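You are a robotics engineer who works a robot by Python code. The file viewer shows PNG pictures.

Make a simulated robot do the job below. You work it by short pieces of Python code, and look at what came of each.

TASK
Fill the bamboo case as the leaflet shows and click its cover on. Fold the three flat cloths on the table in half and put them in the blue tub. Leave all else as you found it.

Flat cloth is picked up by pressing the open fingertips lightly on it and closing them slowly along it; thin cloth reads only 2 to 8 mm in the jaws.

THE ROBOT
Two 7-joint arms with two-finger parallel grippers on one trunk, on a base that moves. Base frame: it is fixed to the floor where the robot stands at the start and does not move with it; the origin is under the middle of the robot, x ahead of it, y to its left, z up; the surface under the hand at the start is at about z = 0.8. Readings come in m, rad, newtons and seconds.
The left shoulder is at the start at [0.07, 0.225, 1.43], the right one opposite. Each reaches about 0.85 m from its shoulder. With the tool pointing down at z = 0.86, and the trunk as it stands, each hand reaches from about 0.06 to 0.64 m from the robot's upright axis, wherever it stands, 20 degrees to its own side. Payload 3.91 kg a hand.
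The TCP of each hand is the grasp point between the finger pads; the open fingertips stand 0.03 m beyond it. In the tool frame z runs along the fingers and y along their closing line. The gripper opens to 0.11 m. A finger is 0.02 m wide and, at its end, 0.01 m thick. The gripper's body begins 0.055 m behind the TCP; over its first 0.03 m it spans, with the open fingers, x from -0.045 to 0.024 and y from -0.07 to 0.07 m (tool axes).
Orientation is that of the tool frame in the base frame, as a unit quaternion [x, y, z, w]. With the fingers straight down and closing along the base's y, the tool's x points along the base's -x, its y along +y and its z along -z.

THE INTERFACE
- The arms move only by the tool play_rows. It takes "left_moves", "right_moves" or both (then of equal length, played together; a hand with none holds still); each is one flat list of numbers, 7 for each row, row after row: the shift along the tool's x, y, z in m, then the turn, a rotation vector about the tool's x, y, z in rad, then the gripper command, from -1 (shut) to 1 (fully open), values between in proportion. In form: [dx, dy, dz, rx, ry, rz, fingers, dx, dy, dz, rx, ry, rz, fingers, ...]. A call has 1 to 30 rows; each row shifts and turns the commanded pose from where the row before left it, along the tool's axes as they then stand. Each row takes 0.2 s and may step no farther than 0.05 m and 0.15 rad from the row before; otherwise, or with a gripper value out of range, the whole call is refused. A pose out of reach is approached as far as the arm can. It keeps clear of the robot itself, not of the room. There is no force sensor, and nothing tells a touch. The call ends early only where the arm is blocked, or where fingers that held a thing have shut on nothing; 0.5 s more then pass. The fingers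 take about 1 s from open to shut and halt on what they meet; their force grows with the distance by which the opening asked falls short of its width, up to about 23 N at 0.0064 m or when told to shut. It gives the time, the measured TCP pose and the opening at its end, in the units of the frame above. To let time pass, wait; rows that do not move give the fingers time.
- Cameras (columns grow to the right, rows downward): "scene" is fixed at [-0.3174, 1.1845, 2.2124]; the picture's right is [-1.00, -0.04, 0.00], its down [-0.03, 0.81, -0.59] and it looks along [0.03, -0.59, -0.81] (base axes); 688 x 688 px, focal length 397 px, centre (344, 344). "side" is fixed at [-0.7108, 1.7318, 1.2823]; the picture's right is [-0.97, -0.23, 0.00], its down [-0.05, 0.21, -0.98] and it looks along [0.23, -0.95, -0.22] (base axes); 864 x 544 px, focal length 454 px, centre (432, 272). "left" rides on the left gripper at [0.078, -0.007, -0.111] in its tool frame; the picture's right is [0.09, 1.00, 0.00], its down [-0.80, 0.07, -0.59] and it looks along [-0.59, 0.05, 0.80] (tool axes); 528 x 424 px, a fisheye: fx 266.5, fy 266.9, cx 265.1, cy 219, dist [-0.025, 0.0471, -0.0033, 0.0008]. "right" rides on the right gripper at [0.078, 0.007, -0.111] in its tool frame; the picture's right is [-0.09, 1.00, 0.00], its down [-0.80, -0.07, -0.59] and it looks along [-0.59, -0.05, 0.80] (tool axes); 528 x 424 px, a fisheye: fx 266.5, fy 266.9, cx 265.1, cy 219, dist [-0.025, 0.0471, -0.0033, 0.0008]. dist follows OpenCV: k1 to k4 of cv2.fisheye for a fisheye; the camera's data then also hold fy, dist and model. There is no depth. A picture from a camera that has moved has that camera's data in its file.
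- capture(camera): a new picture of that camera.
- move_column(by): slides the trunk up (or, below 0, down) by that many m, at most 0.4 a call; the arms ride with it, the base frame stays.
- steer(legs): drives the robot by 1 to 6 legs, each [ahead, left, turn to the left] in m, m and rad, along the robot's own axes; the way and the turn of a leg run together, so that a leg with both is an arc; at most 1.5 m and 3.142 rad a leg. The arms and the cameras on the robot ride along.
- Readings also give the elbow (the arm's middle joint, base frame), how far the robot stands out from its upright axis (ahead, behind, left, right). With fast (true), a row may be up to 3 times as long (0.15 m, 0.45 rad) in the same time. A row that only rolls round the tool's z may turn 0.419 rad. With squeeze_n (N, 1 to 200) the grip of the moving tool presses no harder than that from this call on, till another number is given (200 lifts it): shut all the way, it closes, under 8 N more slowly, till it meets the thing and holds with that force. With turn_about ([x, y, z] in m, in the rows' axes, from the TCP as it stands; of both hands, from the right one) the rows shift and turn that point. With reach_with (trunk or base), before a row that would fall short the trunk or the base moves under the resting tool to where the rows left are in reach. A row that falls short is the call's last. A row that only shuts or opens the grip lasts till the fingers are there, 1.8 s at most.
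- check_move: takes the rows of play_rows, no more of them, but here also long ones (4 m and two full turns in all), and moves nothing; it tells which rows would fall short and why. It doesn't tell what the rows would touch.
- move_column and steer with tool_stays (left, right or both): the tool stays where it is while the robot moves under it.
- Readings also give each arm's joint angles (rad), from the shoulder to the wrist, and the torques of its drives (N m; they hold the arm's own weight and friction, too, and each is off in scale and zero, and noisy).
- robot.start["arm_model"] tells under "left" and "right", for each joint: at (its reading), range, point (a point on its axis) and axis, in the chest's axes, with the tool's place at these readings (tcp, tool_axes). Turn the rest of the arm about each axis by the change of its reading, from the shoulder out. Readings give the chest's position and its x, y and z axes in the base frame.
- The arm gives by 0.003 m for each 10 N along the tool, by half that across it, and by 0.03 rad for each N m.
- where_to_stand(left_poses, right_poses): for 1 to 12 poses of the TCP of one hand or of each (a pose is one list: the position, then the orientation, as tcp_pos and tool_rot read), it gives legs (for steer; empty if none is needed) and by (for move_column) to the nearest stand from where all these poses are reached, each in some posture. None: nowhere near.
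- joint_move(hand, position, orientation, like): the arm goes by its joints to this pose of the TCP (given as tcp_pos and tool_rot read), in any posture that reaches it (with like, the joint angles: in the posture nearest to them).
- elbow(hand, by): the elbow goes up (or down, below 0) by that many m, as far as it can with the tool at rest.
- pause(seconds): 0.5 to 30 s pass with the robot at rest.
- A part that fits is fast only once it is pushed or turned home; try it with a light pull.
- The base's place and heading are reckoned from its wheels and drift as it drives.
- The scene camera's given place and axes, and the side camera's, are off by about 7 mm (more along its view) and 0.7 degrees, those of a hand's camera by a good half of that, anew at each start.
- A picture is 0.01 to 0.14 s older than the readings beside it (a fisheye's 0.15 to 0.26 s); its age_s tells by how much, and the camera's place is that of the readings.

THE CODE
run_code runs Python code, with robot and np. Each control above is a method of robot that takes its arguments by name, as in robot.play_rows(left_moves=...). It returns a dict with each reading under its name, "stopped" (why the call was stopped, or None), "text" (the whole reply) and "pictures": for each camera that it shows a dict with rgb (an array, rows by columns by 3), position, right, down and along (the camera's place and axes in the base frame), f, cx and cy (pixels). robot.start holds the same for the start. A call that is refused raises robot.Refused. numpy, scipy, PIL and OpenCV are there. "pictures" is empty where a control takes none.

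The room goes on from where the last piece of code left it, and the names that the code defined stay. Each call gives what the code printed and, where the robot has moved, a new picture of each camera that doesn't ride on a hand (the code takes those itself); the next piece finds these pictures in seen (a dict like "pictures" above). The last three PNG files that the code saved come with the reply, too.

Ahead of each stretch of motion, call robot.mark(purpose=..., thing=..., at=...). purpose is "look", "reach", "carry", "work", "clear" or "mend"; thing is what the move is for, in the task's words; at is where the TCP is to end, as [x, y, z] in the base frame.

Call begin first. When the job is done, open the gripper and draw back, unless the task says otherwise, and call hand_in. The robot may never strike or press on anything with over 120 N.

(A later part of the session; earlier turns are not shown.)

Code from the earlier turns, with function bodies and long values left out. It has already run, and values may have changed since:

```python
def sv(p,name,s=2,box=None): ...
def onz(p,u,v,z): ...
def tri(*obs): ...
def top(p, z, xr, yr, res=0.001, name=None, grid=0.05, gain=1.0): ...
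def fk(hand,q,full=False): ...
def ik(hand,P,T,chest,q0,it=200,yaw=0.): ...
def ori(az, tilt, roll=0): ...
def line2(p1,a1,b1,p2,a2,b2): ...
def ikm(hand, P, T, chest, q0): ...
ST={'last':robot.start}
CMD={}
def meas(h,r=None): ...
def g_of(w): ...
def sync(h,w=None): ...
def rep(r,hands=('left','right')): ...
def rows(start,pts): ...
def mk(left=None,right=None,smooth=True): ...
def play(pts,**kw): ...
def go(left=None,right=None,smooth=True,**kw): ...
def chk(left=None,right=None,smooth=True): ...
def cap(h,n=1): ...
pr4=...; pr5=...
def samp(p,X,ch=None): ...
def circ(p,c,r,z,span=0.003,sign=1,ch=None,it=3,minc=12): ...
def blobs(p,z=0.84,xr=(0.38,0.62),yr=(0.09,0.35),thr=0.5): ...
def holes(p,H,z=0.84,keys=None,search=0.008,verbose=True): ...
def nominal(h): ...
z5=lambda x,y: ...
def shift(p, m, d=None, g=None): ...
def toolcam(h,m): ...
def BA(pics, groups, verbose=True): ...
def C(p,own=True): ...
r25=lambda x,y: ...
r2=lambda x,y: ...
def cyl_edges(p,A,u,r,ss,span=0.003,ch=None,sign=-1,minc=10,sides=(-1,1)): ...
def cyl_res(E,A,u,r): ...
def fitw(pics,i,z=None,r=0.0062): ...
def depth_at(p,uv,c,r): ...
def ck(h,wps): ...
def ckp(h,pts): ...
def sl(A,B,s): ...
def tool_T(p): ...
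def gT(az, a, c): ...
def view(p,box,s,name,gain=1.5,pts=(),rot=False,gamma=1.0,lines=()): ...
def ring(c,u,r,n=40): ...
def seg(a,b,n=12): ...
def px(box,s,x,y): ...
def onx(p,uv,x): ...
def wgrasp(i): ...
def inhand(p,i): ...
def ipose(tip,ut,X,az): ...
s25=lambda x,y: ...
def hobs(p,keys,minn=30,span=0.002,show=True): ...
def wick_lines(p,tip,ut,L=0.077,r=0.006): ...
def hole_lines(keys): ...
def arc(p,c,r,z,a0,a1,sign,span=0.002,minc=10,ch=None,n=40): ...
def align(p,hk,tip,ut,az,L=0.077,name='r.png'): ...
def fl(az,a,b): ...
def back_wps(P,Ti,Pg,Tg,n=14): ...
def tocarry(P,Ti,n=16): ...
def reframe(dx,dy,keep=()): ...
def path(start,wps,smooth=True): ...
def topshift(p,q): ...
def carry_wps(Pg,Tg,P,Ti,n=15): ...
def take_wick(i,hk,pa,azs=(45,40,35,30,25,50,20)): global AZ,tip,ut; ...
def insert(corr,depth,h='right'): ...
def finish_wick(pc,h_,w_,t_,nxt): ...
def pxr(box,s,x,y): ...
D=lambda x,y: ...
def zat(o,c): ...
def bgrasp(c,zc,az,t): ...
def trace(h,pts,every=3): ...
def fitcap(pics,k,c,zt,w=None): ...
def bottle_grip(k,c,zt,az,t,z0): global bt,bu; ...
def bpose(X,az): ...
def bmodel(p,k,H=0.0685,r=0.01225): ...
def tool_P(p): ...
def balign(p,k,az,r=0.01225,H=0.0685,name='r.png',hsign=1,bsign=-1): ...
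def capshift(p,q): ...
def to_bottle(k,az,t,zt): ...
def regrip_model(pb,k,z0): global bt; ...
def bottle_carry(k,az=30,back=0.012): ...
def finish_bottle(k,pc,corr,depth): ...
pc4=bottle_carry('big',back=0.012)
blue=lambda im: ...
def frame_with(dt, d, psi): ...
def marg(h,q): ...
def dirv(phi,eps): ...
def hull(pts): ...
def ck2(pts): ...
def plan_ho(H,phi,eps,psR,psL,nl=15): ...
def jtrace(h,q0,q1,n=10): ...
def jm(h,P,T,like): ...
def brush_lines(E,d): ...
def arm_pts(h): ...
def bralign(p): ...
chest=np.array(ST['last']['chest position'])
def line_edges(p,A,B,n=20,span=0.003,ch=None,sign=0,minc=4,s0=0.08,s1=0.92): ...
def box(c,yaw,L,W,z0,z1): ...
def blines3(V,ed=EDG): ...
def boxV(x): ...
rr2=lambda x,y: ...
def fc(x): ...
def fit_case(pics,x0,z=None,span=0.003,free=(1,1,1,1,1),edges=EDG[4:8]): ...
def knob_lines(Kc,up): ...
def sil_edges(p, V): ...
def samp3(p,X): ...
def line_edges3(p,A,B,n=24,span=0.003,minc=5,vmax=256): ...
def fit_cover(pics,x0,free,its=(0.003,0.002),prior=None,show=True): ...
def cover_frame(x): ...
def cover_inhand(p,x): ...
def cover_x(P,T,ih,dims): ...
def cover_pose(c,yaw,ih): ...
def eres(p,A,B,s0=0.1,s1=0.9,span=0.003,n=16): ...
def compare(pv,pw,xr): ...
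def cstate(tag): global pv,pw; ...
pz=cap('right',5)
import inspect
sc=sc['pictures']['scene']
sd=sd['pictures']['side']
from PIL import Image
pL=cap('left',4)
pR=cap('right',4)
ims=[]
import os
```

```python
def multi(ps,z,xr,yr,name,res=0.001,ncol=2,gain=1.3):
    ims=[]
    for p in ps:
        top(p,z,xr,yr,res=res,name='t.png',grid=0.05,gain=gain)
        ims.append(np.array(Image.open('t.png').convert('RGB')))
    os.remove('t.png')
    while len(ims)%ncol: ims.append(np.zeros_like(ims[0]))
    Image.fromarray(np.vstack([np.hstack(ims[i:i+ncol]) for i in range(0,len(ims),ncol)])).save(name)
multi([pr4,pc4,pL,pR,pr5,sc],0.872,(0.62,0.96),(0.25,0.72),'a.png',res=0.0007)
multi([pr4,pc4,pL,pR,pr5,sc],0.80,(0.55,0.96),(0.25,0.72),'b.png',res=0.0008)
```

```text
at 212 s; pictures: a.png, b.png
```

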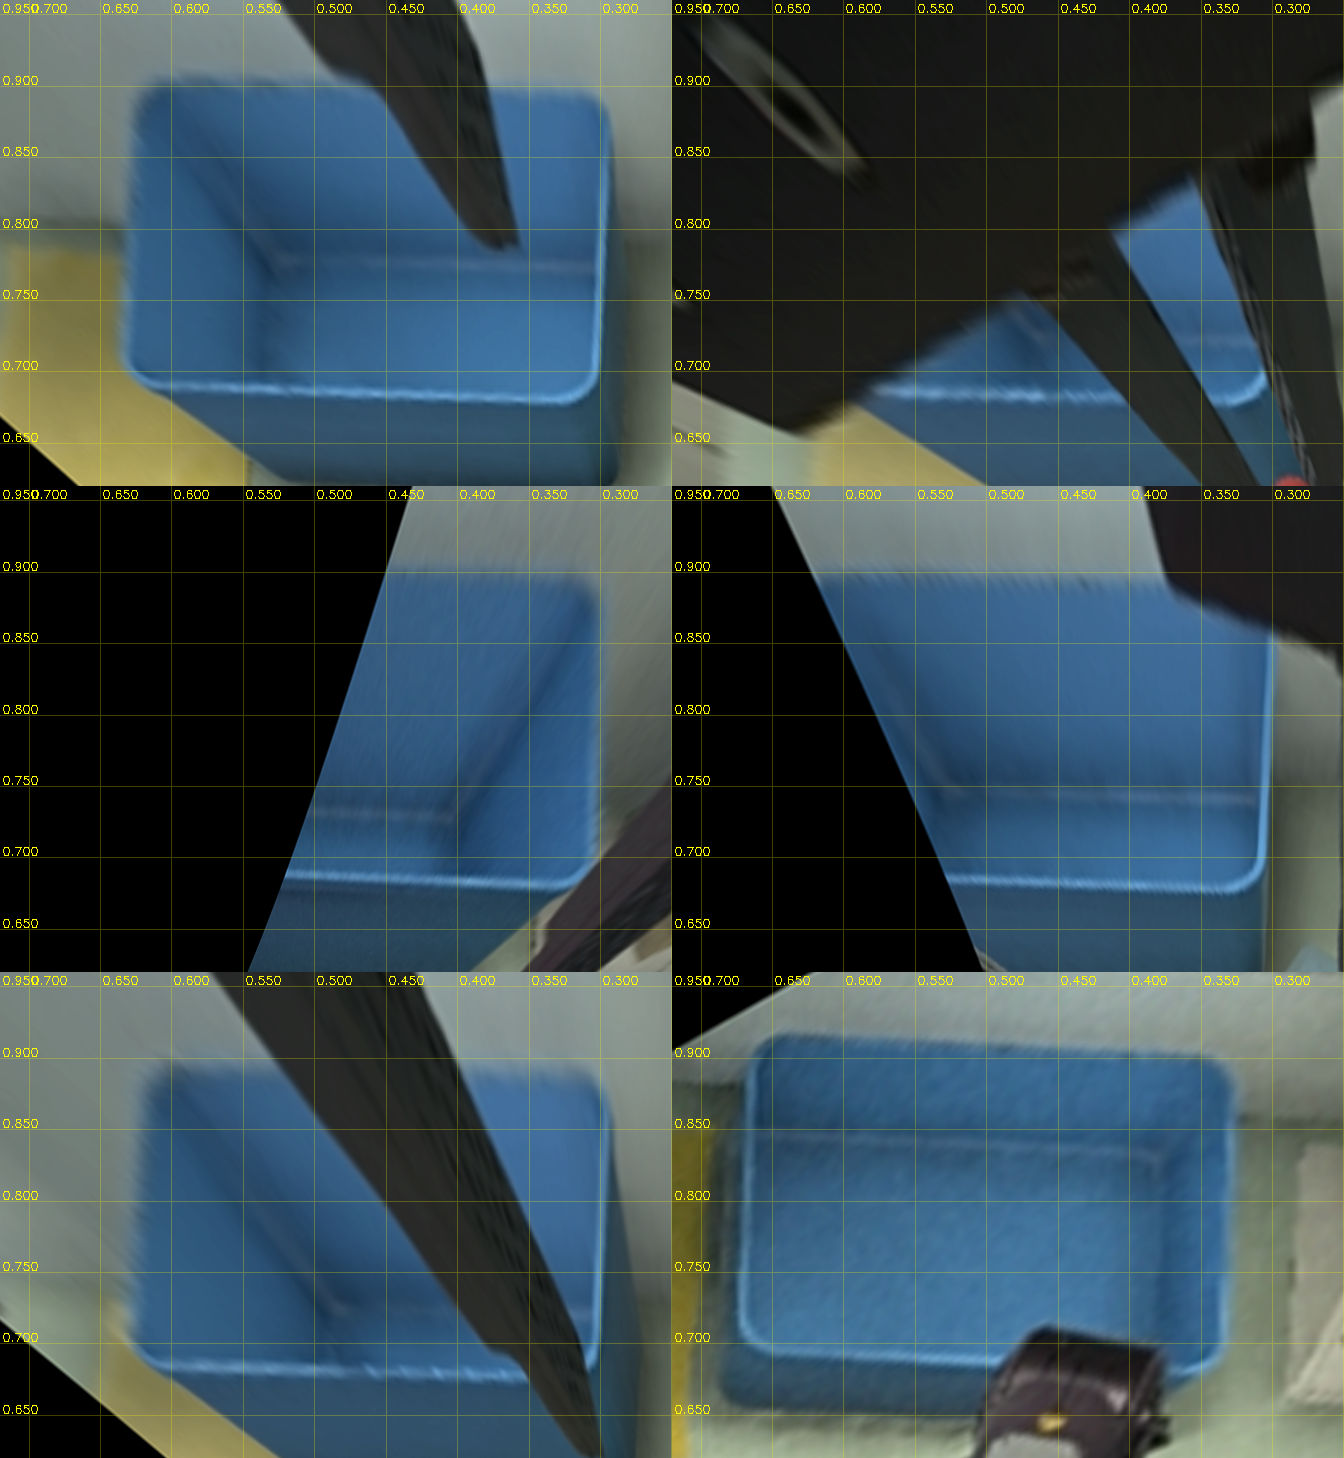

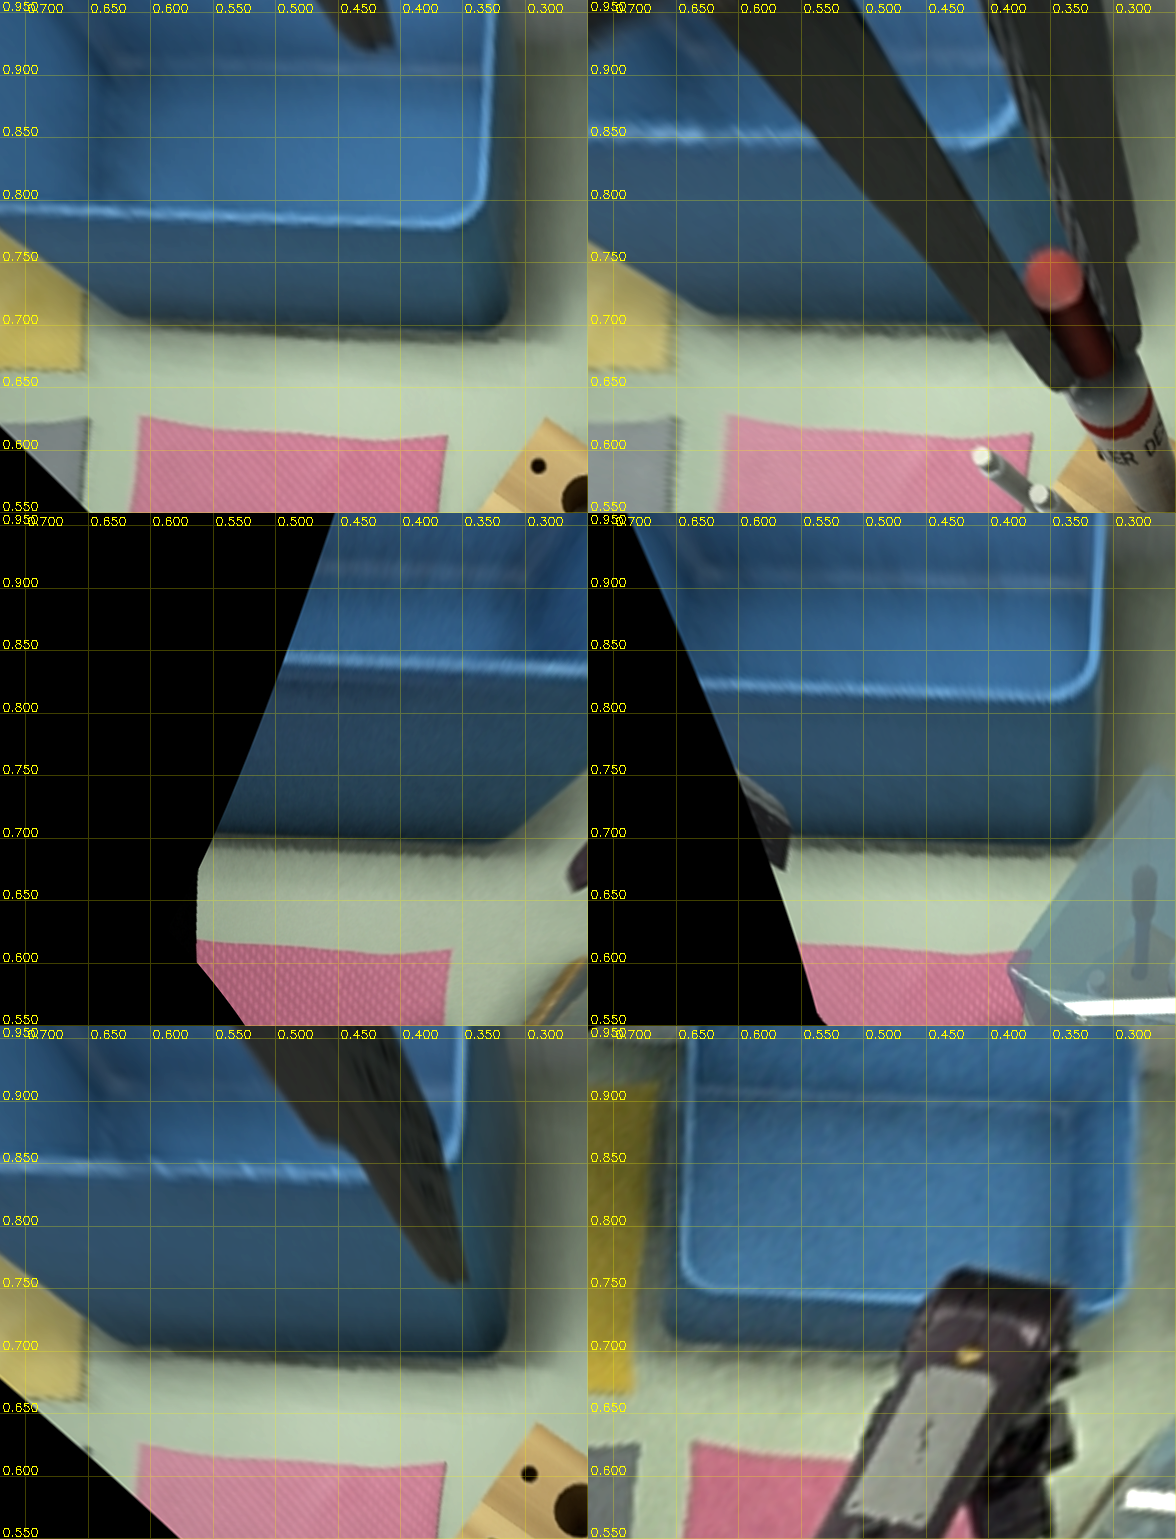

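```python
am=robot.start['arm_model']
for h in ['left','right']:
    print(h)
    for k,v in am[h].items():
        if isinstance(v,list) and isinstance(v[0],dict):
            for j in v: print('  ',j)
        else: print('  ',k,v)
print('rack foot', onz(sd,598/2,808/2,0.0))
print('orange', tri((sd,410/2,925/2),(sc,383/2,903/2)))
print('base front', onz(sd,575/2,1010/2,0.03))
sv(sd,'a.png',s=5,box=(120,160,300,310))
sv(sd,'b.png',s=3,box=(0,290,430,544))
import dis
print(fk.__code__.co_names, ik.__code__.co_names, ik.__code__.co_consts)
print(chest)
print(fk('left',ST['last']['left_joint angles'],full=True))
```

```text
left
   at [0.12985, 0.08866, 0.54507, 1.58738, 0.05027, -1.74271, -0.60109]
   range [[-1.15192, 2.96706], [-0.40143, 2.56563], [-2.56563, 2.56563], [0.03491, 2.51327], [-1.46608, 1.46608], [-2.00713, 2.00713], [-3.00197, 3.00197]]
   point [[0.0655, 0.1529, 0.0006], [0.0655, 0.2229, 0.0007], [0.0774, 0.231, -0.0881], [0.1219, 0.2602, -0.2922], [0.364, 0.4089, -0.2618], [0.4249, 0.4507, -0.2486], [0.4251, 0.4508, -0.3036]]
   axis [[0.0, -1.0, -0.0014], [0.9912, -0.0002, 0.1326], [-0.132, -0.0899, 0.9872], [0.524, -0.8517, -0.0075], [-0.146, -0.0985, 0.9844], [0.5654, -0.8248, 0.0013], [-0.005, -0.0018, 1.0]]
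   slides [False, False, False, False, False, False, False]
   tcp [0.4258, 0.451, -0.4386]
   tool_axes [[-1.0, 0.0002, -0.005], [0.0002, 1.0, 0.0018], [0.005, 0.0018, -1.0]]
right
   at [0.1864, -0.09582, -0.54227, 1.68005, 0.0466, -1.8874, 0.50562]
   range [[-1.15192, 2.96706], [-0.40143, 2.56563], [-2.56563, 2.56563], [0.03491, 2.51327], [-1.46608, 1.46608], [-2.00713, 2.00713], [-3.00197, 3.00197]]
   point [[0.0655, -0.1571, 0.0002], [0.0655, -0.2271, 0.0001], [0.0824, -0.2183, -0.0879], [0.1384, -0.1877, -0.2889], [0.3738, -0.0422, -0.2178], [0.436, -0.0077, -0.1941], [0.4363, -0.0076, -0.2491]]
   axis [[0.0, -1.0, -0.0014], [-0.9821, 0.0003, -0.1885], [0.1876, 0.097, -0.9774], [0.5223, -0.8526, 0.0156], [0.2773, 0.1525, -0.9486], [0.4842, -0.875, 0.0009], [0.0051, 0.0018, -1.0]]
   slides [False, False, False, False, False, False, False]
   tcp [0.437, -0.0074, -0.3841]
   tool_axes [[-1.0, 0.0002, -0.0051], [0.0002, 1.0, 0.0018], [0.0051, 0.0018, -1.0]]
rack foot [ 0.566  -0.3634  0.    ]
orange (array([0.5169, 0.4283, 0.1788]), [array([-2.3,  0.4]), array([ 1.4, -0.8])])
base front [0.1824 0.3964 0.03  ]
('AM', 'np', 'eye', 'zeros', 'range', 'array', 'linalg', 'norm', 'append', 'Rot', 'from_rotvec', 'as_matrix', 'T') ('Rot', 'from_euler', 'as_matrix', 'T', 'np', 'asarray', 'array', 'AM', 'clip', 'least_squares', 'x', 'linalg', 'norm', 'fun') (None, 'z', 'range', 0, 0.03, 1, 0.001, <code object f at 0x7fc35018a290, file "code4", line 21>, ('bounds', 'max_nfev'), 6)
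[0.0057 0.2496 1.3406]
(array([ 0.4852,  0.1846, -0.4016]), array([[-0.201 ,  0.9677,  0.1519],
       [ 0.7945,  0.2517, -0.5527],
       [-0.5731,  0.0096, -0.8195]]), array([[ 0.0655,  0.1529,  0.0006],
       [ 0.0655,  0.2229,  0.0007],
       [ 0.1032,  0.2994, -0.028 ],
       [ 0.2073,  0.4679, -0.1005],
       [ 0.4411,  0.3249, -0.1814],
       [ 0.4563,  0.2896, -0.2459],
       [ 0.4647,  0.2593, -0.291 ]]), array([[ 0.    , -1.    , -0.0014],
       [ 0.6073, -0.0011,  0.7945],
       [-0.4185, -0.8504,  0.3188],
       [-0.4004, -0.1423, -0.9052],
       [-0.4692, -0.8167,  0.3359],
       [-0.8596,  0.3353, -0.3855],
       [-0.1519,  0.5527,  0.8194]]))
at 212 s; pictures: a.png, b.png
```

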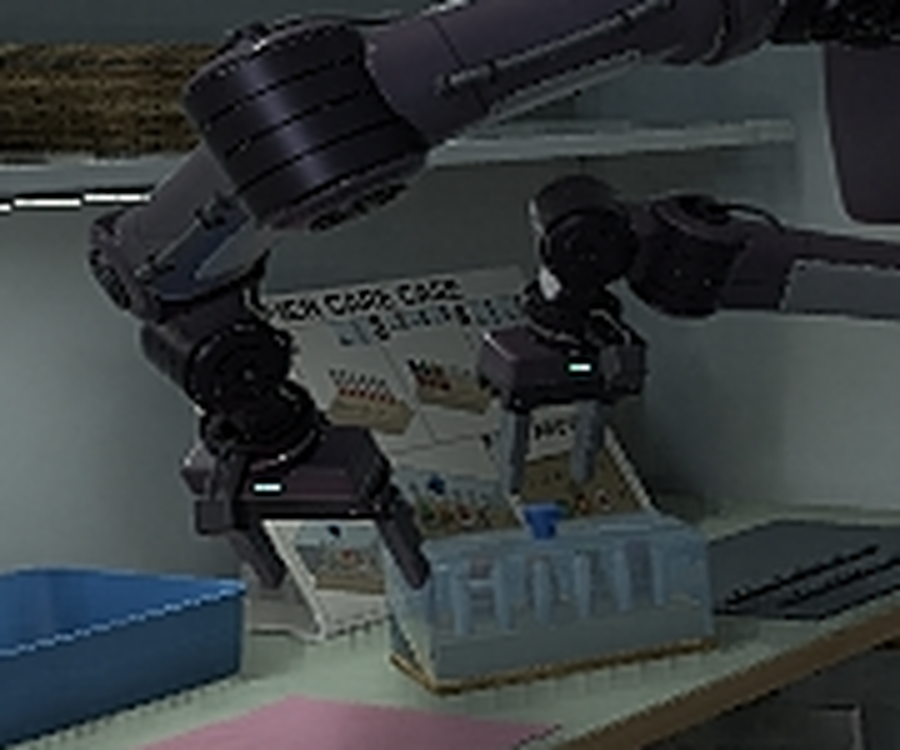

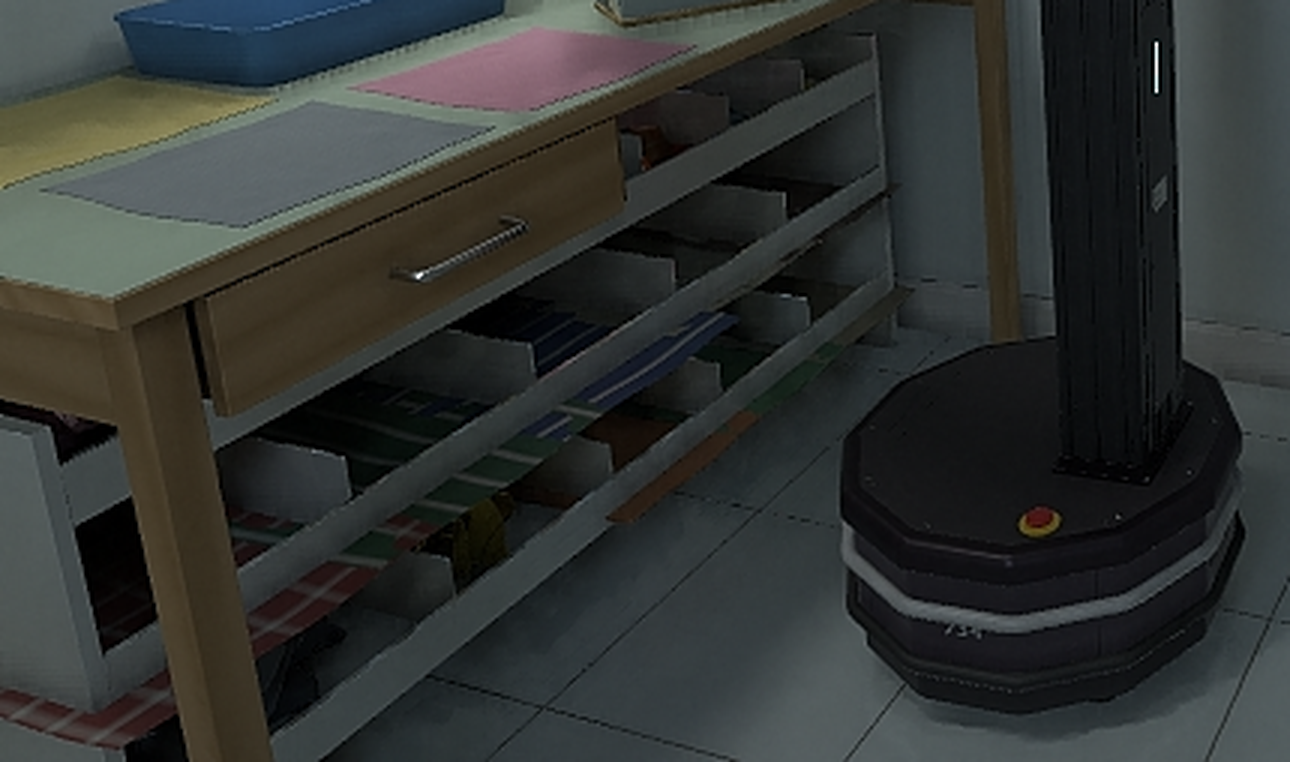

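```python
from scipy.spatial.transform import Rotation as Rot
def Rz(d): return Rot.from_euler('z',d,degrees=True).as_matrix()
def Ry(d): return Rot.from_euler('y',d,degrees=True).as_matrix()
def Rx(d): return Rot.from_euler('x',d,degrees=True).as_matrix()
print(np.round(ori(-90,0),2), np.round(ori(90,0),2))
def bar(x,y,z,yaw,tilt,s,lean=(0,0)):
    """tips' midpoint, yaw, forward tilt, spacing -> {hand:(P,T)}; lean>0: wrist outward"""
    out={}
    for h,sg,az,ln in (('left',1,-90,lean[0]),('right',-1,90,lean[1])):
        T=Rz(yaw)@Ry(-tilt)@Rx(-sg*ln)@ori(az,0)
        tip=np.array([x,y,z])+Rz(yaw)@np.array([0,sg*s/2,0])
        out[h]=(tip-0.03*T[:,2],T)
    return out
b=bar(0.5,0.5,0.8,0,30,0.2,(10,10)); print({h:(np.round(b[h][0],3),np.round(b[h][1][:,2],2)) for h in b})
RNG={h:np.array(am[h]['range']) for h in ('left','right')}
def jac(h,q):
    P,T,pts,ax=fk(h,q,full=True)
    J=np.zeros((6,7))
    for i in range(7):
        J[:3,i]=np.cross(ax[i],P-pts[i]); J[3:,i]=ax[i]
    return P,T,pts,J
def dls(h,P,T,ch,q0,it=40,k=0.0):
    q=np.array(q0,float); Pl=np.array(P)-ch
    for i in range(it):
        p,t,pts,J=jac(h,q)
        e=np.r_[Pl-p,0.3*Rot.from_matrix(T@t.T).as_rotvec()]
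        J=J.copy(); J[3:]*=0.3
        Ji=J.T@np.linalg.inv(J@J.T+1e-4*np.eye(6))
        dq=Ji@e
        lo,hi=RNG[h][:,0],RNG[h][:,1]
        g=np.clip(lo+0.3-q,0,None)-np.clip(q-hi+0.3,0,None)
        dq+=(np.eye(7)-Ji@J)@g*0.3
        q=np.clip(q+np.clip(dq,-0.2,0.2),lo+0.02,hi-0.02)
    p,t,pts,J=jac(h,q)
    return q,np.linalg.norm(Pl-p),np.linalg.norm(Rot.from_matrix(T@t.T).as_rotvec()),pts+ch
def marg(h,q): 
    m=np.minimum(q-RNG[h][:,0],RNG[h][:,1]-q); return m.min(),int(m.argmin())+1
def keys(cx,cy,yaw):
    K=[(cx,cy,0.83,yaw,0),(cx,cy,0.80,yaw,0),(cx,cy,0.86,yaw,0)]
    if cx<0.7:
        K+=[(cx+0.03,cy,0.94,yaw,25),(0.62,(cy+0.466)/2,0.985,-2,45),(0.72,0.466,0.985,-2,52)]
    else:
        K+=[(cx,cy,0.93,yaw,40),(cx,cy-0.03,0.99,yaw,62),(0.79,0.6,0.99,-2,62),(0.80,0.48,0.99,-2,62)]
    K+=[(0.81,0.466,0.955,-2,52),(0.865,0.466,0.92,-2,48),(0.83,0.466,0.89,-2,42),(0.795,0.466,0.86,-2,30),(0.77,0.466,0.825,-2,18)]
    return K
def simk(K,base,q0s,s=0.195,verbose=True):
    ch=np.array([base[0]+0.004,base[1]+0.002,base[2]])
    for h in ('left','right'):
        q=np.array(q0s[h]); prev=None
        for k in K:
            for f in ([1.0] if prev is None else [0.33,0.67,1.0]):
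                kk=k if prev is None else tuple(np.array(prev)*(1-f)+np.array(k)*f)
                P,T=bar(*kk,s)[h]
                q,ep,er,pts=dls(h,P,T,ch,q,it=60 if prev is None else 15)
            prev=k
            m,j=marg(h,q)
            if verbose: print(h[0],np.round(k,2),'err %.3f %.2f'%(ep,er),'m %.2f j%d'%(m,j),'q',np.round(q,2),'el',np.round(pts[3],2),'j5',np.round(pts[4],2),'j6',np.round(pts[5],2))
q0s={'left':[0.4,0.2,0.6,1.7,-0.2,-1.6,0.5],'right':[0.4,-0.2,-0.6,1.7,0.2,-1.6,-0.5]}
for h in q0s:
    P,T=bar(0.496,0.5,0.83,-3.8,0,0.195)[h]
    print(h,[ (np.round(dls(h,P,T,np.array([0.1,0.55,1.27]),np.r_[q0s[h][:6],q7],it=150)[0],2)) for q7 in (-2,0,2)])
```

```text
[[-0.  1.  0.]
 [ 1.  0.  0.]
 [ 0.  0. -1.]] [[-0. -1.  0.]
 [-1.  0.  0.]
 [-0.  0. -1.]]
{'left': (array([0.485, 0.605, 0.826]), array([ 0.49, -0.17, -0.85])), 'right': (array([0.485, 0.395, 0.826]), array([ 0.49,  0.17, -0.85]))}
left [array([ 0.01, -0.03, -0.46,  1.82, -0.06, -1.85, -1.12]), array([-0.  , -0.08, -0.38,  1.81, -0.29, -1.85, -0.98]), array([ 1.3 , -0.38, -0.97,  0.05,  1.45, -1.99,  2.25])]
right [array([-0.09,  0.12, -0.35,  1.97,  0.3 , -1.86, -1.43]), array([-0.14, -0.05, -0.15,  1.97, -0.25, -1.86, -1.12]), array([-0.14, -0.07, -0.13,  1.97, -0.3 , -1.86, -1.1 ])]
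at 212 s; pictures: none, as the robot has not moved
```

```python
def ckrows(h,wps):
    pts=mk(**{h:wps})
    return pts
pts=mk(right=[(np.array([0.47,0.236,1.0]),ori(0,20),0.048,3),(np.array([0.47,0.236,1.0]),ori(90,0),0.048,12)])
print(type(pts), pts.keys() if hasattr(pts,'keys') else len(pts))
r=ck2(pts); print(r if isinstance(r,str) else r)
r=robot.check_move(right_moves=[0,0,0,0,0,-0.4,0]*5); print(r.keys()); print(r['text'])
r=robot.check_move(right_moves=[0,0,0,0,0,0.4,0]*7); print(r['text'])
```

```text
<class 'dict'> dict_keys(['right'])
right hand would fall short: row 6, 7, 8, 9, 10, 11, 12, 13, 14, 15 (row 6: the arm would meet the robot's body; short by 0.0 m and 0.07 rad; another posture of the arm reaches the last pose; with reach_with the robot looks for a place from which the rows are in reach)
dict_keys(['stopped', 'text', 'right hand would fall short', 'pictures'])
right hand would fall short: row 4, 5 (row 4: the arm would meet the robot's body; short by 0.0 m and 0.401 rad; another posture of the arm reaches the last pose; with reach_with the robot looks for a place from which the rows are in reach)
right hand would fall short: row 7 (row 7: joint 5, 7 at its end (1 is at the shoulder); short by 0.001 m and 0.14 rad; another posture of the arm reaches the last pose; with reach_with the robot looks for a place from which the rows are in reach)
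at 212 s; pictures: scene, side
```

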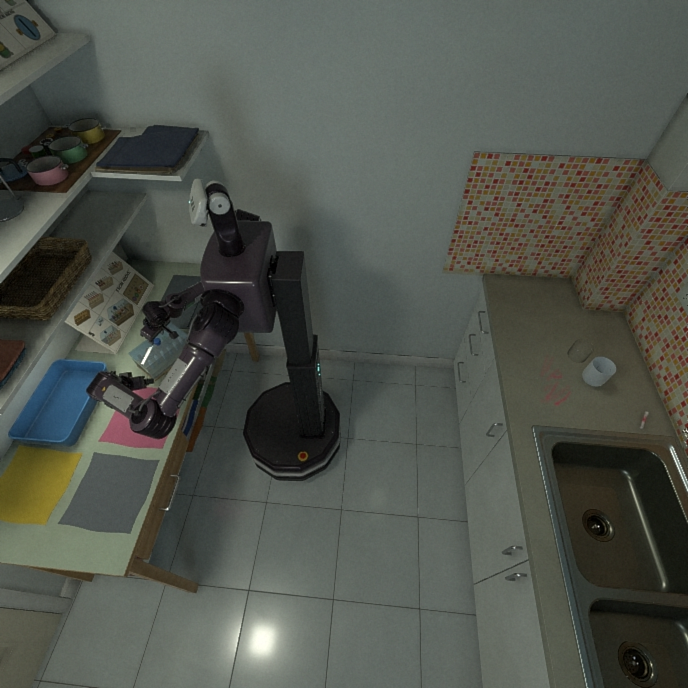

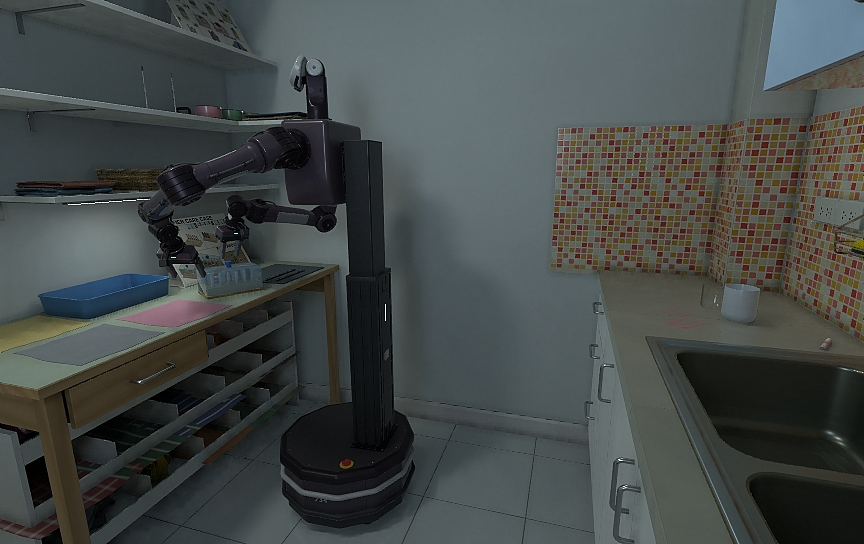

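```python
q0s={'left':[0.1,0.3,-0.7,1.8,-0.3,-1.7,-1.0],'right':[0.1,-0.3,0.3,1.9,0.3,-1.7,-1.2]}
print('pink'); simk(keys(0.496,0.50,-3.8),(0.10,0.55,1.30),q0s)
print('gray'); simk(keys(0.51,0.79,-3),(0.10,0.55,1.30),q0s)
```

```text
pink
l [ 0.5   0.5   0.83 -3.8   0.  ] err 0.000 0.00 m 0.24 j6 q [-0.01 -0.02 -0.45  1.76 -0.12 -1.76 -1.07] el [0.18 0.76 1.  ] j5 [0.44 0.64 1.04] j6 [0.5  0.6  1.05]
l [ 0.5  0.5  0.8 -3.8  0. ] err 0.000 0.00 m 0.33 j6 q [-0.02 -0.01 -0.46  1.69 -0.12 -1.68 -1.06] el [0.18 0.76 1.  ] j5 [0.44 0.64 1.01] j6 [0.5  0.6  1.02]
l [ 0.5   0.5   0.86 -3.8   0.  ] err 0.000 0.00 m 0.16 j6 q [ 0.   -0.04 -0.45  1.83 -0.11 -1.85 -1.08] el [0.19 0.76 1.  ] j5 [0.44 0.64 1.06] j6 [0.5  0.6  1.08]
l [ 0.53  0.5   0.94 -3.8  25.  ] err 0.000 0.00 m 0.35 j6 q [ 0.06  0.27 -0.66  2.13 -0.11 -1.66 -0.82] el [0.2  0.84 1.01] j5 [0.4  0.66 1.11] j6 [0.44 0.6  1.14]
l [ 0.62  0.48  0.98 -2.   45.  ] err 0.000 0.00 m 0.49 j4 q [ 0.48  0.48 -0.99  2.02 -0.05 -1.44 -0.48] el [0.31 0.9  1.06] j5 [0.44 0.65 1.12] j6 [0.47 0.59 1.14]
l [ 0.72  0.47  0.98 -2.   52.  ] err 0.000 0.00 m 0.78 j6 q [ 0.69  0.39 -1.09  1.7  -0.   -1.23 -0.46] el [0.36 0.87 1.09] j5 [0.51 0.63 1.11] j6 [0.55 0.57 1.12]
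l [ 0.81  0.47  0.96 -2.   52.  ] err 0.000 0.00 m 0.63 j2 q [ 0.79  0.23 -1.03  1.28 -0.06 -1.   -0.49] el [0.39 0.83 1.1 ] j5 [0.59 0.63 1.09] j6 [0.64 0.57 1.09]
l [ 0.86  0.47  0.92 -2.   48.  ] err 0.000 0.00 m 0.44 j2 q [ 0.9   0.04 -0.96  0.84 -0.14 -0.81 -0.53] el [0.41 0.77 1.12] j5 [0.65 0.62 1.08] j6 [0.71 0.57 1.07]
l [ 0.83  0.47  0.89 -2.   42.  ] err 0.000 0.00 m 0.47 j2 q [ 0.83  0.06 -0.92  0.92 -0.22 -0.89 -0.51] el [0.4  0.78 1.11] j5 [0.64 0.62 1.07] j6 [0.69 0.57 1.05]
l [ 0.8   0.47  0.86 -2.   30.  ] err 0.000 0.00 m 0.41 j2 q [ 0.81  0.01 -0.76  0.86 -0.41 -1.01 -0.5 ] el [0.4  0.76 1.1 ] j5 [0.64 0.62 1.07] j6 [0.69 0.57 1.05]
l [ 0.77  0.47  0.82 -2.   18.  ] err 0.000 0.00 m 0.30 j2 q [ 0.87 -0.1  -0.62  0.6  -0.52 -1.05 -0.55] el [0.41 0.73 1.12] j5 [0.66 0.62 1.06] j6 [0.71 0.57 1.03]
r [ 0.5   0.5   0.83 -3.8   0.  ] err 0.000 0.00 m 0.24 j6 q [-0.16  0.03 -0.23  1.92 -0.02 -1.76 -1.25] el [0.14 0.32 1.  ] j5 [0.42 0.38 1.04] j6 [0.49 0.4  1.05]
r [ 0.5  0.5  0.8 -3.8  0. ] err 0.000 0.00 m 0.33 j6 q [-0.17  0.04 -0.23  1.85 -0.02 -1.68 -1.25] el [0.14 0.32 1.  ] j5 [0.42 0.38 1.01] j6 [0.49 0.4  1.02]
r [ 0.5   0.5   0.86 -3.8   0.  ] err 0.000 0.00 m 0.16 j6 q [-0.14  0.03 -0.23  1.99 -0.02 -1.85 -1.26] el [0.15 0.32 1.  ] j5 [0.42 0.38 1.06] j6 [0.49 0.4  1.08]
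r [ 0.53  0.5   0.94 -3.8  25.  ] err 0.000 0.00 m 0.23 j4 q [-0.19  0.32 -0.38  2.29 -0.02 -1.61 -0.99] el [0.14 0.24 1.01] j5 [0.37 0.37 1.11] j6 [0.43 0.41 1.14]
r [ 0.62  0.48  0.98 -2.   45.  ] err 0.000 0.00 m 0.31 j4 q [-0.01  0.53 -0.44  2.2   0.   -1.3  -0.88] el [0.19 0.18 1.04] j5 [0.41 0.35 1.12] j6 [0.46 0.39 1.14]
r [ 0.72  0.47  0.98 -2.   52.  ] err 0.000 0.00 m 0.61 j4 q [ 0.19  0.46 -0.43  1.91 -0.01 -1.1  -0.92] el [0.24 0.2  1.04] j5 [0.48 0.34 1.1 ] j6 [0.54 0.37 1.12]
r [ 0.81  0.47  0.96 -2.   52.  ] err 0.000 0.00 m 0.73 j2 q [ 0.42  0.33 -0.46  1.5  -0.05 -0.94 -0.95] el [0.3  0.24 1.05] j5 [0.57 0.34 1.08] j6 [0.63 0.37 1.09]
r [ 0.86  0.47  0.92 -2.   48.  ] err 0.000 0.00 m 0.62 j2 q [ 0.61  0.22 -0.46  1.13 -0.1  -0.84 -0.98] el [0.35 0.27 1.07] j5 [0.63 0.35 1.07] j6 [0.7  0.37 1.07]
r [ 0.83  0.47  0.89 -2.   42.  ] err 0.000 0.00 m 0.63 j2 q [ 0.53  0.22 -0.42  1.19 -0.16 -0.93 -0.96] el [0.34 0.27 1.06] j5 [0.61 0.34 1.05] j6 [0.68 0.37 1.05]
r [ 0.8   0.47  0.86 -2.   30.  ] err 0.000 0.00 m 0.57 j2 q [ 0.53  0.16 -0.31  1.16 -0.32 -1.1  -0.95] el [0.34 0.28 1.05] j5 [0.62 0.34 1.05] j6 [0.68 0.37 1.05]
r [ 0.77  0.47  0.82 -2.   18.  ] err 0.000 0.00 m 0.50 j2 q [ 0.58  0.09 -0.21  1.   -0.41 -1.23 -0.97] el [0.35 0.3  1.06] j5 [0.63 0.33 1.04] j6 [0.7  0.37 1.03]
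gray
l [ 0.51  0.79  0.83 -3.    0.  ] err 0.000 0.00 m 0.24 j6 q [-0.03 -0.04  0.36  1.81 -0.14 -1.77 -1.84] el [0.18 0.77 1.  ] j5 [0.44 0.87 1.04] j6 [0.52 0.89 1.05]
l [ 0.51  0.79  0.8  -3.    0.  ] err 0.000 0.00 m 0.32 j6 q [-0.05 -0.03  0.35  1.73 -0.14 -1.68 -1.84] el [0.17 0.77 1.  ] j5 [0.44 0.87 1.01] j6 [0.52 0.89 1.02]
l [ 0.51  0.79  0.86 -3.    0.  ] err 0.000 0.00 m 0.16 j6 q [-0.02 -0.04  0.36  1.88 -0.13 -1.85 -1.86] el [0.18 0.77 1.  ] j5 [0.45 0.87 1.06] j6 [0.52 0.89 1.08]
l [ 0.54  0.79  0.94 -3.   25.  ] err 0.000 0.00 m 0.12 j2 q [-0.04 -0.28  0.47  2.18  0.08 -1.64 -2.24] el [0.18 0.7  1.01] j5 [0.4  0.85 1.11] j6 [0.45 0.89 1.14]
l [ 0.62  0.63  0.98 -2.   45.  ] err 0.000 0.00 m 0.33 j4 q [-0.14  0.09 -0.26  2.18  0.41 -1.23 -1.76] el [0.15 0.8  1.  ] j5 [0.4  0.72 1.11] j6 [0.47 0.73 1.14]
l [ 0.72  0.47  0.98 -2.   52.  ] err 0.000 0.00 m 0.46 j2 q [ 0.37  0.06 -0.79  1.65  0.73 -1.09 -1.53] el [0.29 0.78 1.03] j5 [0.48 0.57 1.09] j6 [0.55 0.57 1.12]
l [ 0.81  0.47  0.96 -2.   52.  ] err 0.000 0.00 m 0.30 j2 q [ 0.5  -0.1  -0.58  1.25  0.44 -0.89 -1.43] el [0.33 0.73 1.05] j5 [0.57 0.58 1.07] j6 [0.64 0.57 1.09]
l [ 0.86  0.47  0.92 -2.   48.  ] err 0.000 0.00 m 0.25 j2 q [ 0.73 -0.15 -0.53  0.83  0.23 -0.79 -1.24] el [0.38 0.72 1.09] j5 [0.63 0.59 1.07] j6 [0.71 0.57 1.07]
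l [ 0.83  0.47  0.89 -2.   42.  ] err 0.000 0.00 m 0.29 j2 q [ 0.66 -0.12 -0.57  0.92  0.18 -0.9  -1.18] el [0.37 0.73 1.08] j5 [0.62 0.59 1.05] j6 [0.69 0.57 1.05]
l [ 0.8   0.47  0.86 -2.   30.  ] err 0.000 0.00 m 0.27 j2 q [ 0.66 -0.13 -0.51  0.9   0.06 -1.08 -1.13] el [0.37 0.73 1.08] j5 [0.62 0.6  1.05] j6 [0.69 0.57 1.05]
l [ 0.77  0.47  0.82 -2.   18.  ] err 0.000 0.00 m 0.22 j2 q [ 0.75 -0.18 -0.43  0.7  -0.1  -1.16 -1.04] el [0.38 0.71 1.1 ] j5 [0.64 0.6  1.04] j6 [0.71 0.57 1.03]
r [ 0.51  0.79  0.83 -3.    0.  ] err 0.000 0.00 m 0.10 j2 q [ 0.28 -0.3  -0.75  1.26 -0.16 -1.67 -0.56] el [0.26 0.43 1.03] j5 [0.46 0.63 1.04] j6 [0.5  0.69 1.05]
r [ 0.51  0.79  0.8  -3.    0.  ] err 0.000 0.00 m 0.11 j2 q [ 0.29 -0.29 -0.76  1.18 -0.14 -1.59 -0.57] el [0.26 0.43 1.03] j5 [0.46 0.63 1.02] j6 [0.5  0.69 1.02]
r [ 0.51  0.79  0.86 -3.    0.  ] err 0.000 0.00 m 0.09 j2 q [ 0.28 -0.31 -0.76  1.34 -0.08 -1.75 -0.62] el [0.26 0.43 1.03] j5 [0.46 0.64 1.07] j6 [0.5  0.69 1.08]
r [ 0.54  0.79  0.94 -3.   25.  ] err 0.000 0.00 m 0.26 j6 q [ 0.49 -0.1  -1.13  1.61  0.01 -1.74 -0.4 ] el [0.32 0.37 1.04] j5 [0.42 0.63 1.12] j6 [0.44 0.7  1.14]
r [ 0.62  0.63  0.98 -2.   45.  ] err 0.000 0.00 m 0.49 j6 q [ 0.58  0.46 -1.11  2.   -0.01 -1.52 -0.37] el [0.33 0.21 1.07] j5 [0.44 0.47 1.12] j6 [0.46 0.54 1.14]
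r [ 0.72  0.47  0.98 -2.   52.  ] err 0.000 0.00 m 0.61 j4 q [ 0.31  0.63 -0.57  1.9  -0.2  -1.08 -0.56] el [0.26 0.16 1.07] j5 [0.49 0.32 1.11] j6 [0.54 0.37 1.12]
r [ 0.81  0.47  0.96 -2.   52.  ] err 0.000 0.00 m 0.89 j2 q [ 0.53  0.48 -0.65  1.5  -0.18 -0.92 -0.63] el [0.32 0.2  1.07] j5 [0.57 0.33 1.09] j6 [0.63 0.37 1.09]
r [ 0.86  0.47  0.92 -2.   48.  ] err 0.000 0.00 m 0.74 j2 q [ 0.7   0.33 -0.66  1.12 -0.23 -0.81 -0.68] el [0.37 0.24 1.09] j5 [0.64 0.33 1.08] j6 [0.7  0.37 1.07]
r [ 0.83  0.47  0.89 -2.   42.  ] err 0.000 0.00 m 0.75 j2 q [ 0.62  0.34 -0.61  1.18 -0.32 -0.88 -0.65] el [0.35 0.23 1.08] j5 [0.62 0.33 1.07] j6 [0.68 0.37 1.05]
r [ 0.8   0.47  0.86 -2.   30.  ] err 0.000 0.00 m 0.68 j2 q [ 0.61  0.28 -0.46  1.13 -0.54 -1.03 -0.61] el [0.35 0.25 1.07] j5 [0.63 0.32 1.07] j6 [0.68 0.37 1.05]
r [ 0.77  0.47  0.82 -2.   18.  ] err 0.000 0.00 m 0.59 j2 q [ 0.66  0.18 -0.35  0.94 -0.69 -1.13 -0.62] el [0.37 0.28 1.08] j5 [0.65 0.32 1.05] j6 [0.7  0.37 1.03]
at 212 s; pictures: none, as the robot has not moved
```

```python
def keys(cx,cy,yaw):
    K=[(cx,cy,0.83,yaw,0),(cx,cy,0.80,yaw,0),(cx,cy,0.86,yaw,0)]
    if cx<0.7:
        K+=[(cx+0.045,cy+(0.466-cy)*0.1,0.925,yaw,15),(0.63,cy+(0.466-cy)*0.65,0.975,-2,35),(0.72,0.466,0.985,-2,50)]
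    else:
        K+=[(cx,cy,0.93,yaw,40),(cx,cy-0.03,0.99,yaw,62),(0.79,0.6,0.99,-2,62),(0.80,0.48,0.99,-2,62)]
    K+=[(0.81,0.466,0.955,-2,52),(0.865,0.466,0.92,-2,48),(0.83,0.466,0.89,-2,42),(0.795,0.466,0.86,-2,30),(0.77,0.466,0.825,-2,18)]
    return K
def sumk(K,base,q0s,s=0.195):
    ch=np.array([base[0]+0.004,base[1]+0.002,base[2]]); out=''
    for h in ('left','right'):
        q=np.array(q0s[h]); prev=None; E=0; M=(9,0); top_=0; dmax=0
        for k in K:
            for f in ([1.0] if prev is None else [0.5,1.0]):
                kk=k if prev is None else tuple(np.array(prev)*(1-f)+np.array(k)*f)
                P,T=bar(*kk,s)[h]
                q,ep,er,pts=dls(h,P,T,ch,q,it=60 if prev is None else 15)
                E=max(E,ep); M=min(M,marg(h,q)); dmax=max(dmax,np.linalg.norm(pts[5]-pts[1]))
                for a,b_ in ((3,4),(4,5)):
                    for t in np.linspace(0,1,8):
                        X=pts[a]*(1-t)+pts[b_]*t
                        if X[0]>0.60: top_=max(top_,X[2])
            prev=k
        out+=' %s e%.3f m%.2f j%d d%.3f top%.3f'%(h[0],E,M[0],M[1],dmax,top_)
    return out
for base in [(0.13,0.57,1.34),(0.15,0.59,1.34),(0.15,0.59,1.30),(0.18,0.61,1.30),(0.19,0.63,1.28),(0.20,0.66,1.26)]:
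    print(base)
    for n,c in (('pink',(0.496,0.50,-3.8)),('gray',(0.51,0.79,-3)),('yell',(0.79,0.785,-3))):
        print('  ',n,sumk(keys(*c),base,q0s))
```

```text
(0.13, 0.57, 1.34)
   pink  l e0.000 m0.27 j6 d0.634 top1.095 r e0.000 m0.29 j6 d0.586 top1.090
   gray  l e0.000 m0.24 j2 d0.634 top1.090 r e0.000 m0.18 j2 d0.586 top1.092
   yell  l e0.979 m0.02 j4 d0.661 top1.453 r e0.289 m0.02 j2 d0.660 top1.285
(0.15, 0.59, 1.34)
   pink  l e0.000 m0.27 j6 d0.626 top1.099 r e0.000 m0.28 j4 d0.568 top1.090
   gray  l e0.000 m0.25 j2 d0.626 top1.090 r e0.000 m0.25 j2 d0.568 top1.092
   yell  l e0.001 m0.12 j4 d0.661 top1.111 r e0.207 m0.02 j2 d0.661 top1.252
(0.15, 0.59, 1.3)
   pink  l e0.000 m0.16 j6 d0.608 top1.093 r e0.000 m0.19 j6 d0.548 top1.090
   gray  l e0.000 m0.17 j6 d0.608 top1.090 r e0.000 m0.17 j6 d0.548 top1.090
   yell  l e0.000 m0.20 j2 d0.644 top1.102 r e0.889 m0.02 j4 d0.661 top1.355
(0.18, 0.61, 1.3)
   pink  l e0.000 m0.16 j6 d0.593 top1.097 r e0.000 m0.11 j4 d0.522 top1.090
   gray  l e0.000 m0.18 j4 d0.593 top1.090 r e0.000 m0.14 j6 d0.522 top1.090
   yell  l e0.000 m0.20 j2 d0.615 top1.102 r e0.065 m0.02 j2 d0.661 top1.149
(0.19, 0.63, 1.28)
   pink  l e0.000 m0.10 j6 d0.586 top1.094 r e0.000 m0.04 j4 d0.504 top1.090
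   gray  l e0.000 m0.12 j4 d0.586 top1.091 r e0.000 m0.08 j6 d0.504 top1.090
   yell  l e0.000 m0.18 j2 d0.596 top1.102 r e0.000 m0.06 j2 d0.651 top1.155
(0.2, 0.66, 1.26)
   pink  l e0.000 m0.04 j6 d0.586 top1.090 r e0.018 m0.02 j2 d0.489 top1.090
   gray  l e0.000 m0.06 j4 d0.586 top1.093 r e0.000 m0.03 j6 d0.489 top1.090
   yell  l e0.000 m0.15 j2 d0.586 top1.102 r e0.000 m0.11 j2 d0.622 top1.127
at 212 s; pictures: none, as the robot has not moved
```

```python
chest=np.array(ST['last']['chest position'])
dxy=np.array([0.13-0.0008,0.57-0.249])
rd=bar(0.59-dxy[0],0.50-dxy[1],0.975,-3.8,28,0.195)
print({h:np.round(rd[h][0],3) for h in rd})
qL0=np.array(ST['last']['left_joint angles']); qR0=np.array(ST['last']['right_joint angles'])
for q0 in ([0.1,0.1,-0.5,2.1,-0.1,-1.5,-1],[0.3,0.4,-0.8,2.1,-0.3,-1.4,-0.6],[0.4,0.6,-0.9,2.1,-0.5,-1.3,-0.4]):
    q,ep,er,pts=dls('left',*rd['left'],chest,q0,it=80); print(np.round(q,2),ep,np.round(pts[3],2))
qL1=dls('left',*rd['left'],chest,[0.3,0.4,-0.8,2.1,-0.3,-1.4,-0.6],it=80)[0]
jtrace('left',qL0,qL1)
qR1,ep,er,pts=dls('right',*rd['right'],chest,[0,0.2,-0.3,2.2,0,-1.45,-1.1],it=80); print(np.round(qR1,2),ep,np.round(pts[3],2))
jtrace('right',qR0,qR1)
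Pm=np.array([0.485,0.16,1.02])
Tm=Ry(-42)@ori(35,0)
pts=mk(right=[(Pm,Tm,0.05,6),(rd['right'][0],rd['right'][1],0.05,7)])
print(ck2(pts))
```

```text
{'left': array([0.453, 0.277, 1.001]), 'right': array([0.44 , 0.083, 1.001])}
[ 0.18  0.26 -0.75  2.01 -0.04 -1.59 -0.81] 1.3597399555105182e-16 [0.14 0.54 1.06]
[ 0.16  0.23 -0.66  2.   -0.32 -1.59 -0.61] 1.2412670766236366e-16 [0.13 0.53 1.05]
[ 0.15  0.17 -0.57  1.98 -0.65 -1.6  -0.39] 1.3597399555105182e-16 [0.13 0.51 1.05]
[-0.17  0.28 -0.3   2.21 -0.   -1.52 -1.1 ] 2.5412407012941324e-08 [ 0.04 -0.05  1.05]
every row is in reach
at 212 s; pictures: scene, side
```

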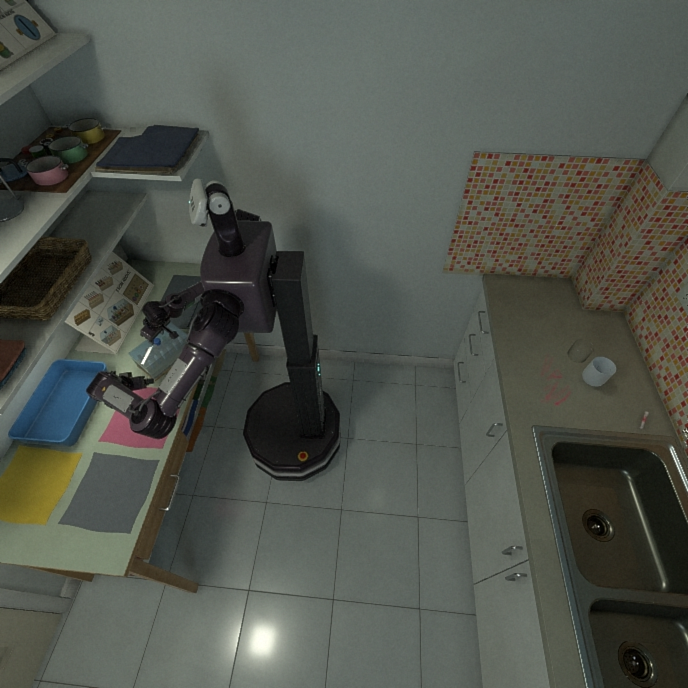

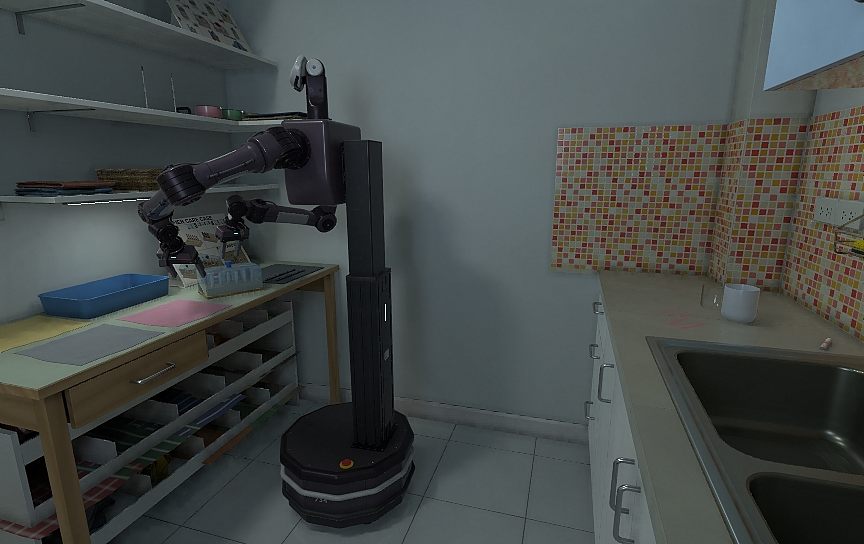

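```python
for s_ in np.linspace(0,1,11):
    q=qL0*(1-s_)+qL1*s_
    P,T,pts_,ax=fk('left',q,full=True)
    print(round(s_,1),'tip',np.round(P+chest+0.03*T[:,2],3),'z',np.round(T[:,2],2),'el',np.round(pts_[3]+chest,2),'j6',np.round(pts_[5]+chest,2))
ptsL=mk(left=[(rd['left'][0]+np.array([0.02,0.10,0]),sl(CMD['left'][1],rd['left'][1],0.45),0.07,5),(rd['left'][0],rd['left'][1],0.05,6)])
print(ck2(ptsL))
```

```text
0.0 tip [0.495 0.419 0.915] z [ 0.15 -0.55 -0.82] el [0.21 0.72 1.24] j6 [0.46 0.54 1.09]
0.1 tip [0.505 0.379 0.909] z [ 0.23 -0.53 -0.82] el [0.22 0.7  1.22] j6 [0.45 0.5  1.09]
0.2 tip [0.514 0.34  0.91 ] z [ 0.31 -0.51 -0.8 ] el [0.22 0.69 1.2 ] j6 [0.45 0.45 1.09]
0.3 tip [0.52  0.306 0.916] z [ 0.39 -0.49 -0.78] el [0.22 0.67 1.17] j6 [0.43 0.41 1.09]
0.4 tip [0.524 0.278 0.927] z [ 0.47 -0.45 -0.76] el [0.22 0.65 1.15] j6 [0.42 0.38 1.09]
0.5 tip [0.526 0.259 0.939] z [ 0.54 -0.4  -0.74] el [0.21 0.64 1.13] j6 [0.41 0.35 1.1 ]
0.6 tip [0.524 0.248 0.952] z [ 0.58 -0.34 -0.74] el [0.2  0.62 1.11] j6 [0.4  0.32 1.11]
0.7 tip [0.518 0.246 0.963] z [ 0.61 -0.27 -0.75] el [0.19 0.59 1.09] j6 [0.38 0.3  1.13]
0.8 tip [0.508 0.251 0.97 ] z [ 0.6  -0.19 -0.78] el [0.17 0.57 1.08] j6 [0.38 0.29 1.14]
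0.9 tip [0.491 0.262 0.974] z [ 0.55 -0.1  -0.83] el [0.15 0.55 1.06] j6 [0.37 0.28 1.16]
1.0 tip [0.467 0.276 0.975] z [ 0.47 -0.03 -0.88] el [0.13 0.53 1.05] j6 [0.36 0.28 1.17]
left hand would fall short: row 9, 10, 11 (row 9: the arm would meet the other arm; short by 0.01 m and 0.035 rad; the last pose is in reach with the trunk moved by -0.25 m; with reach_with the robot looks for a place from which the rows are in reach)
at 212 s; pictures: scene, side
```

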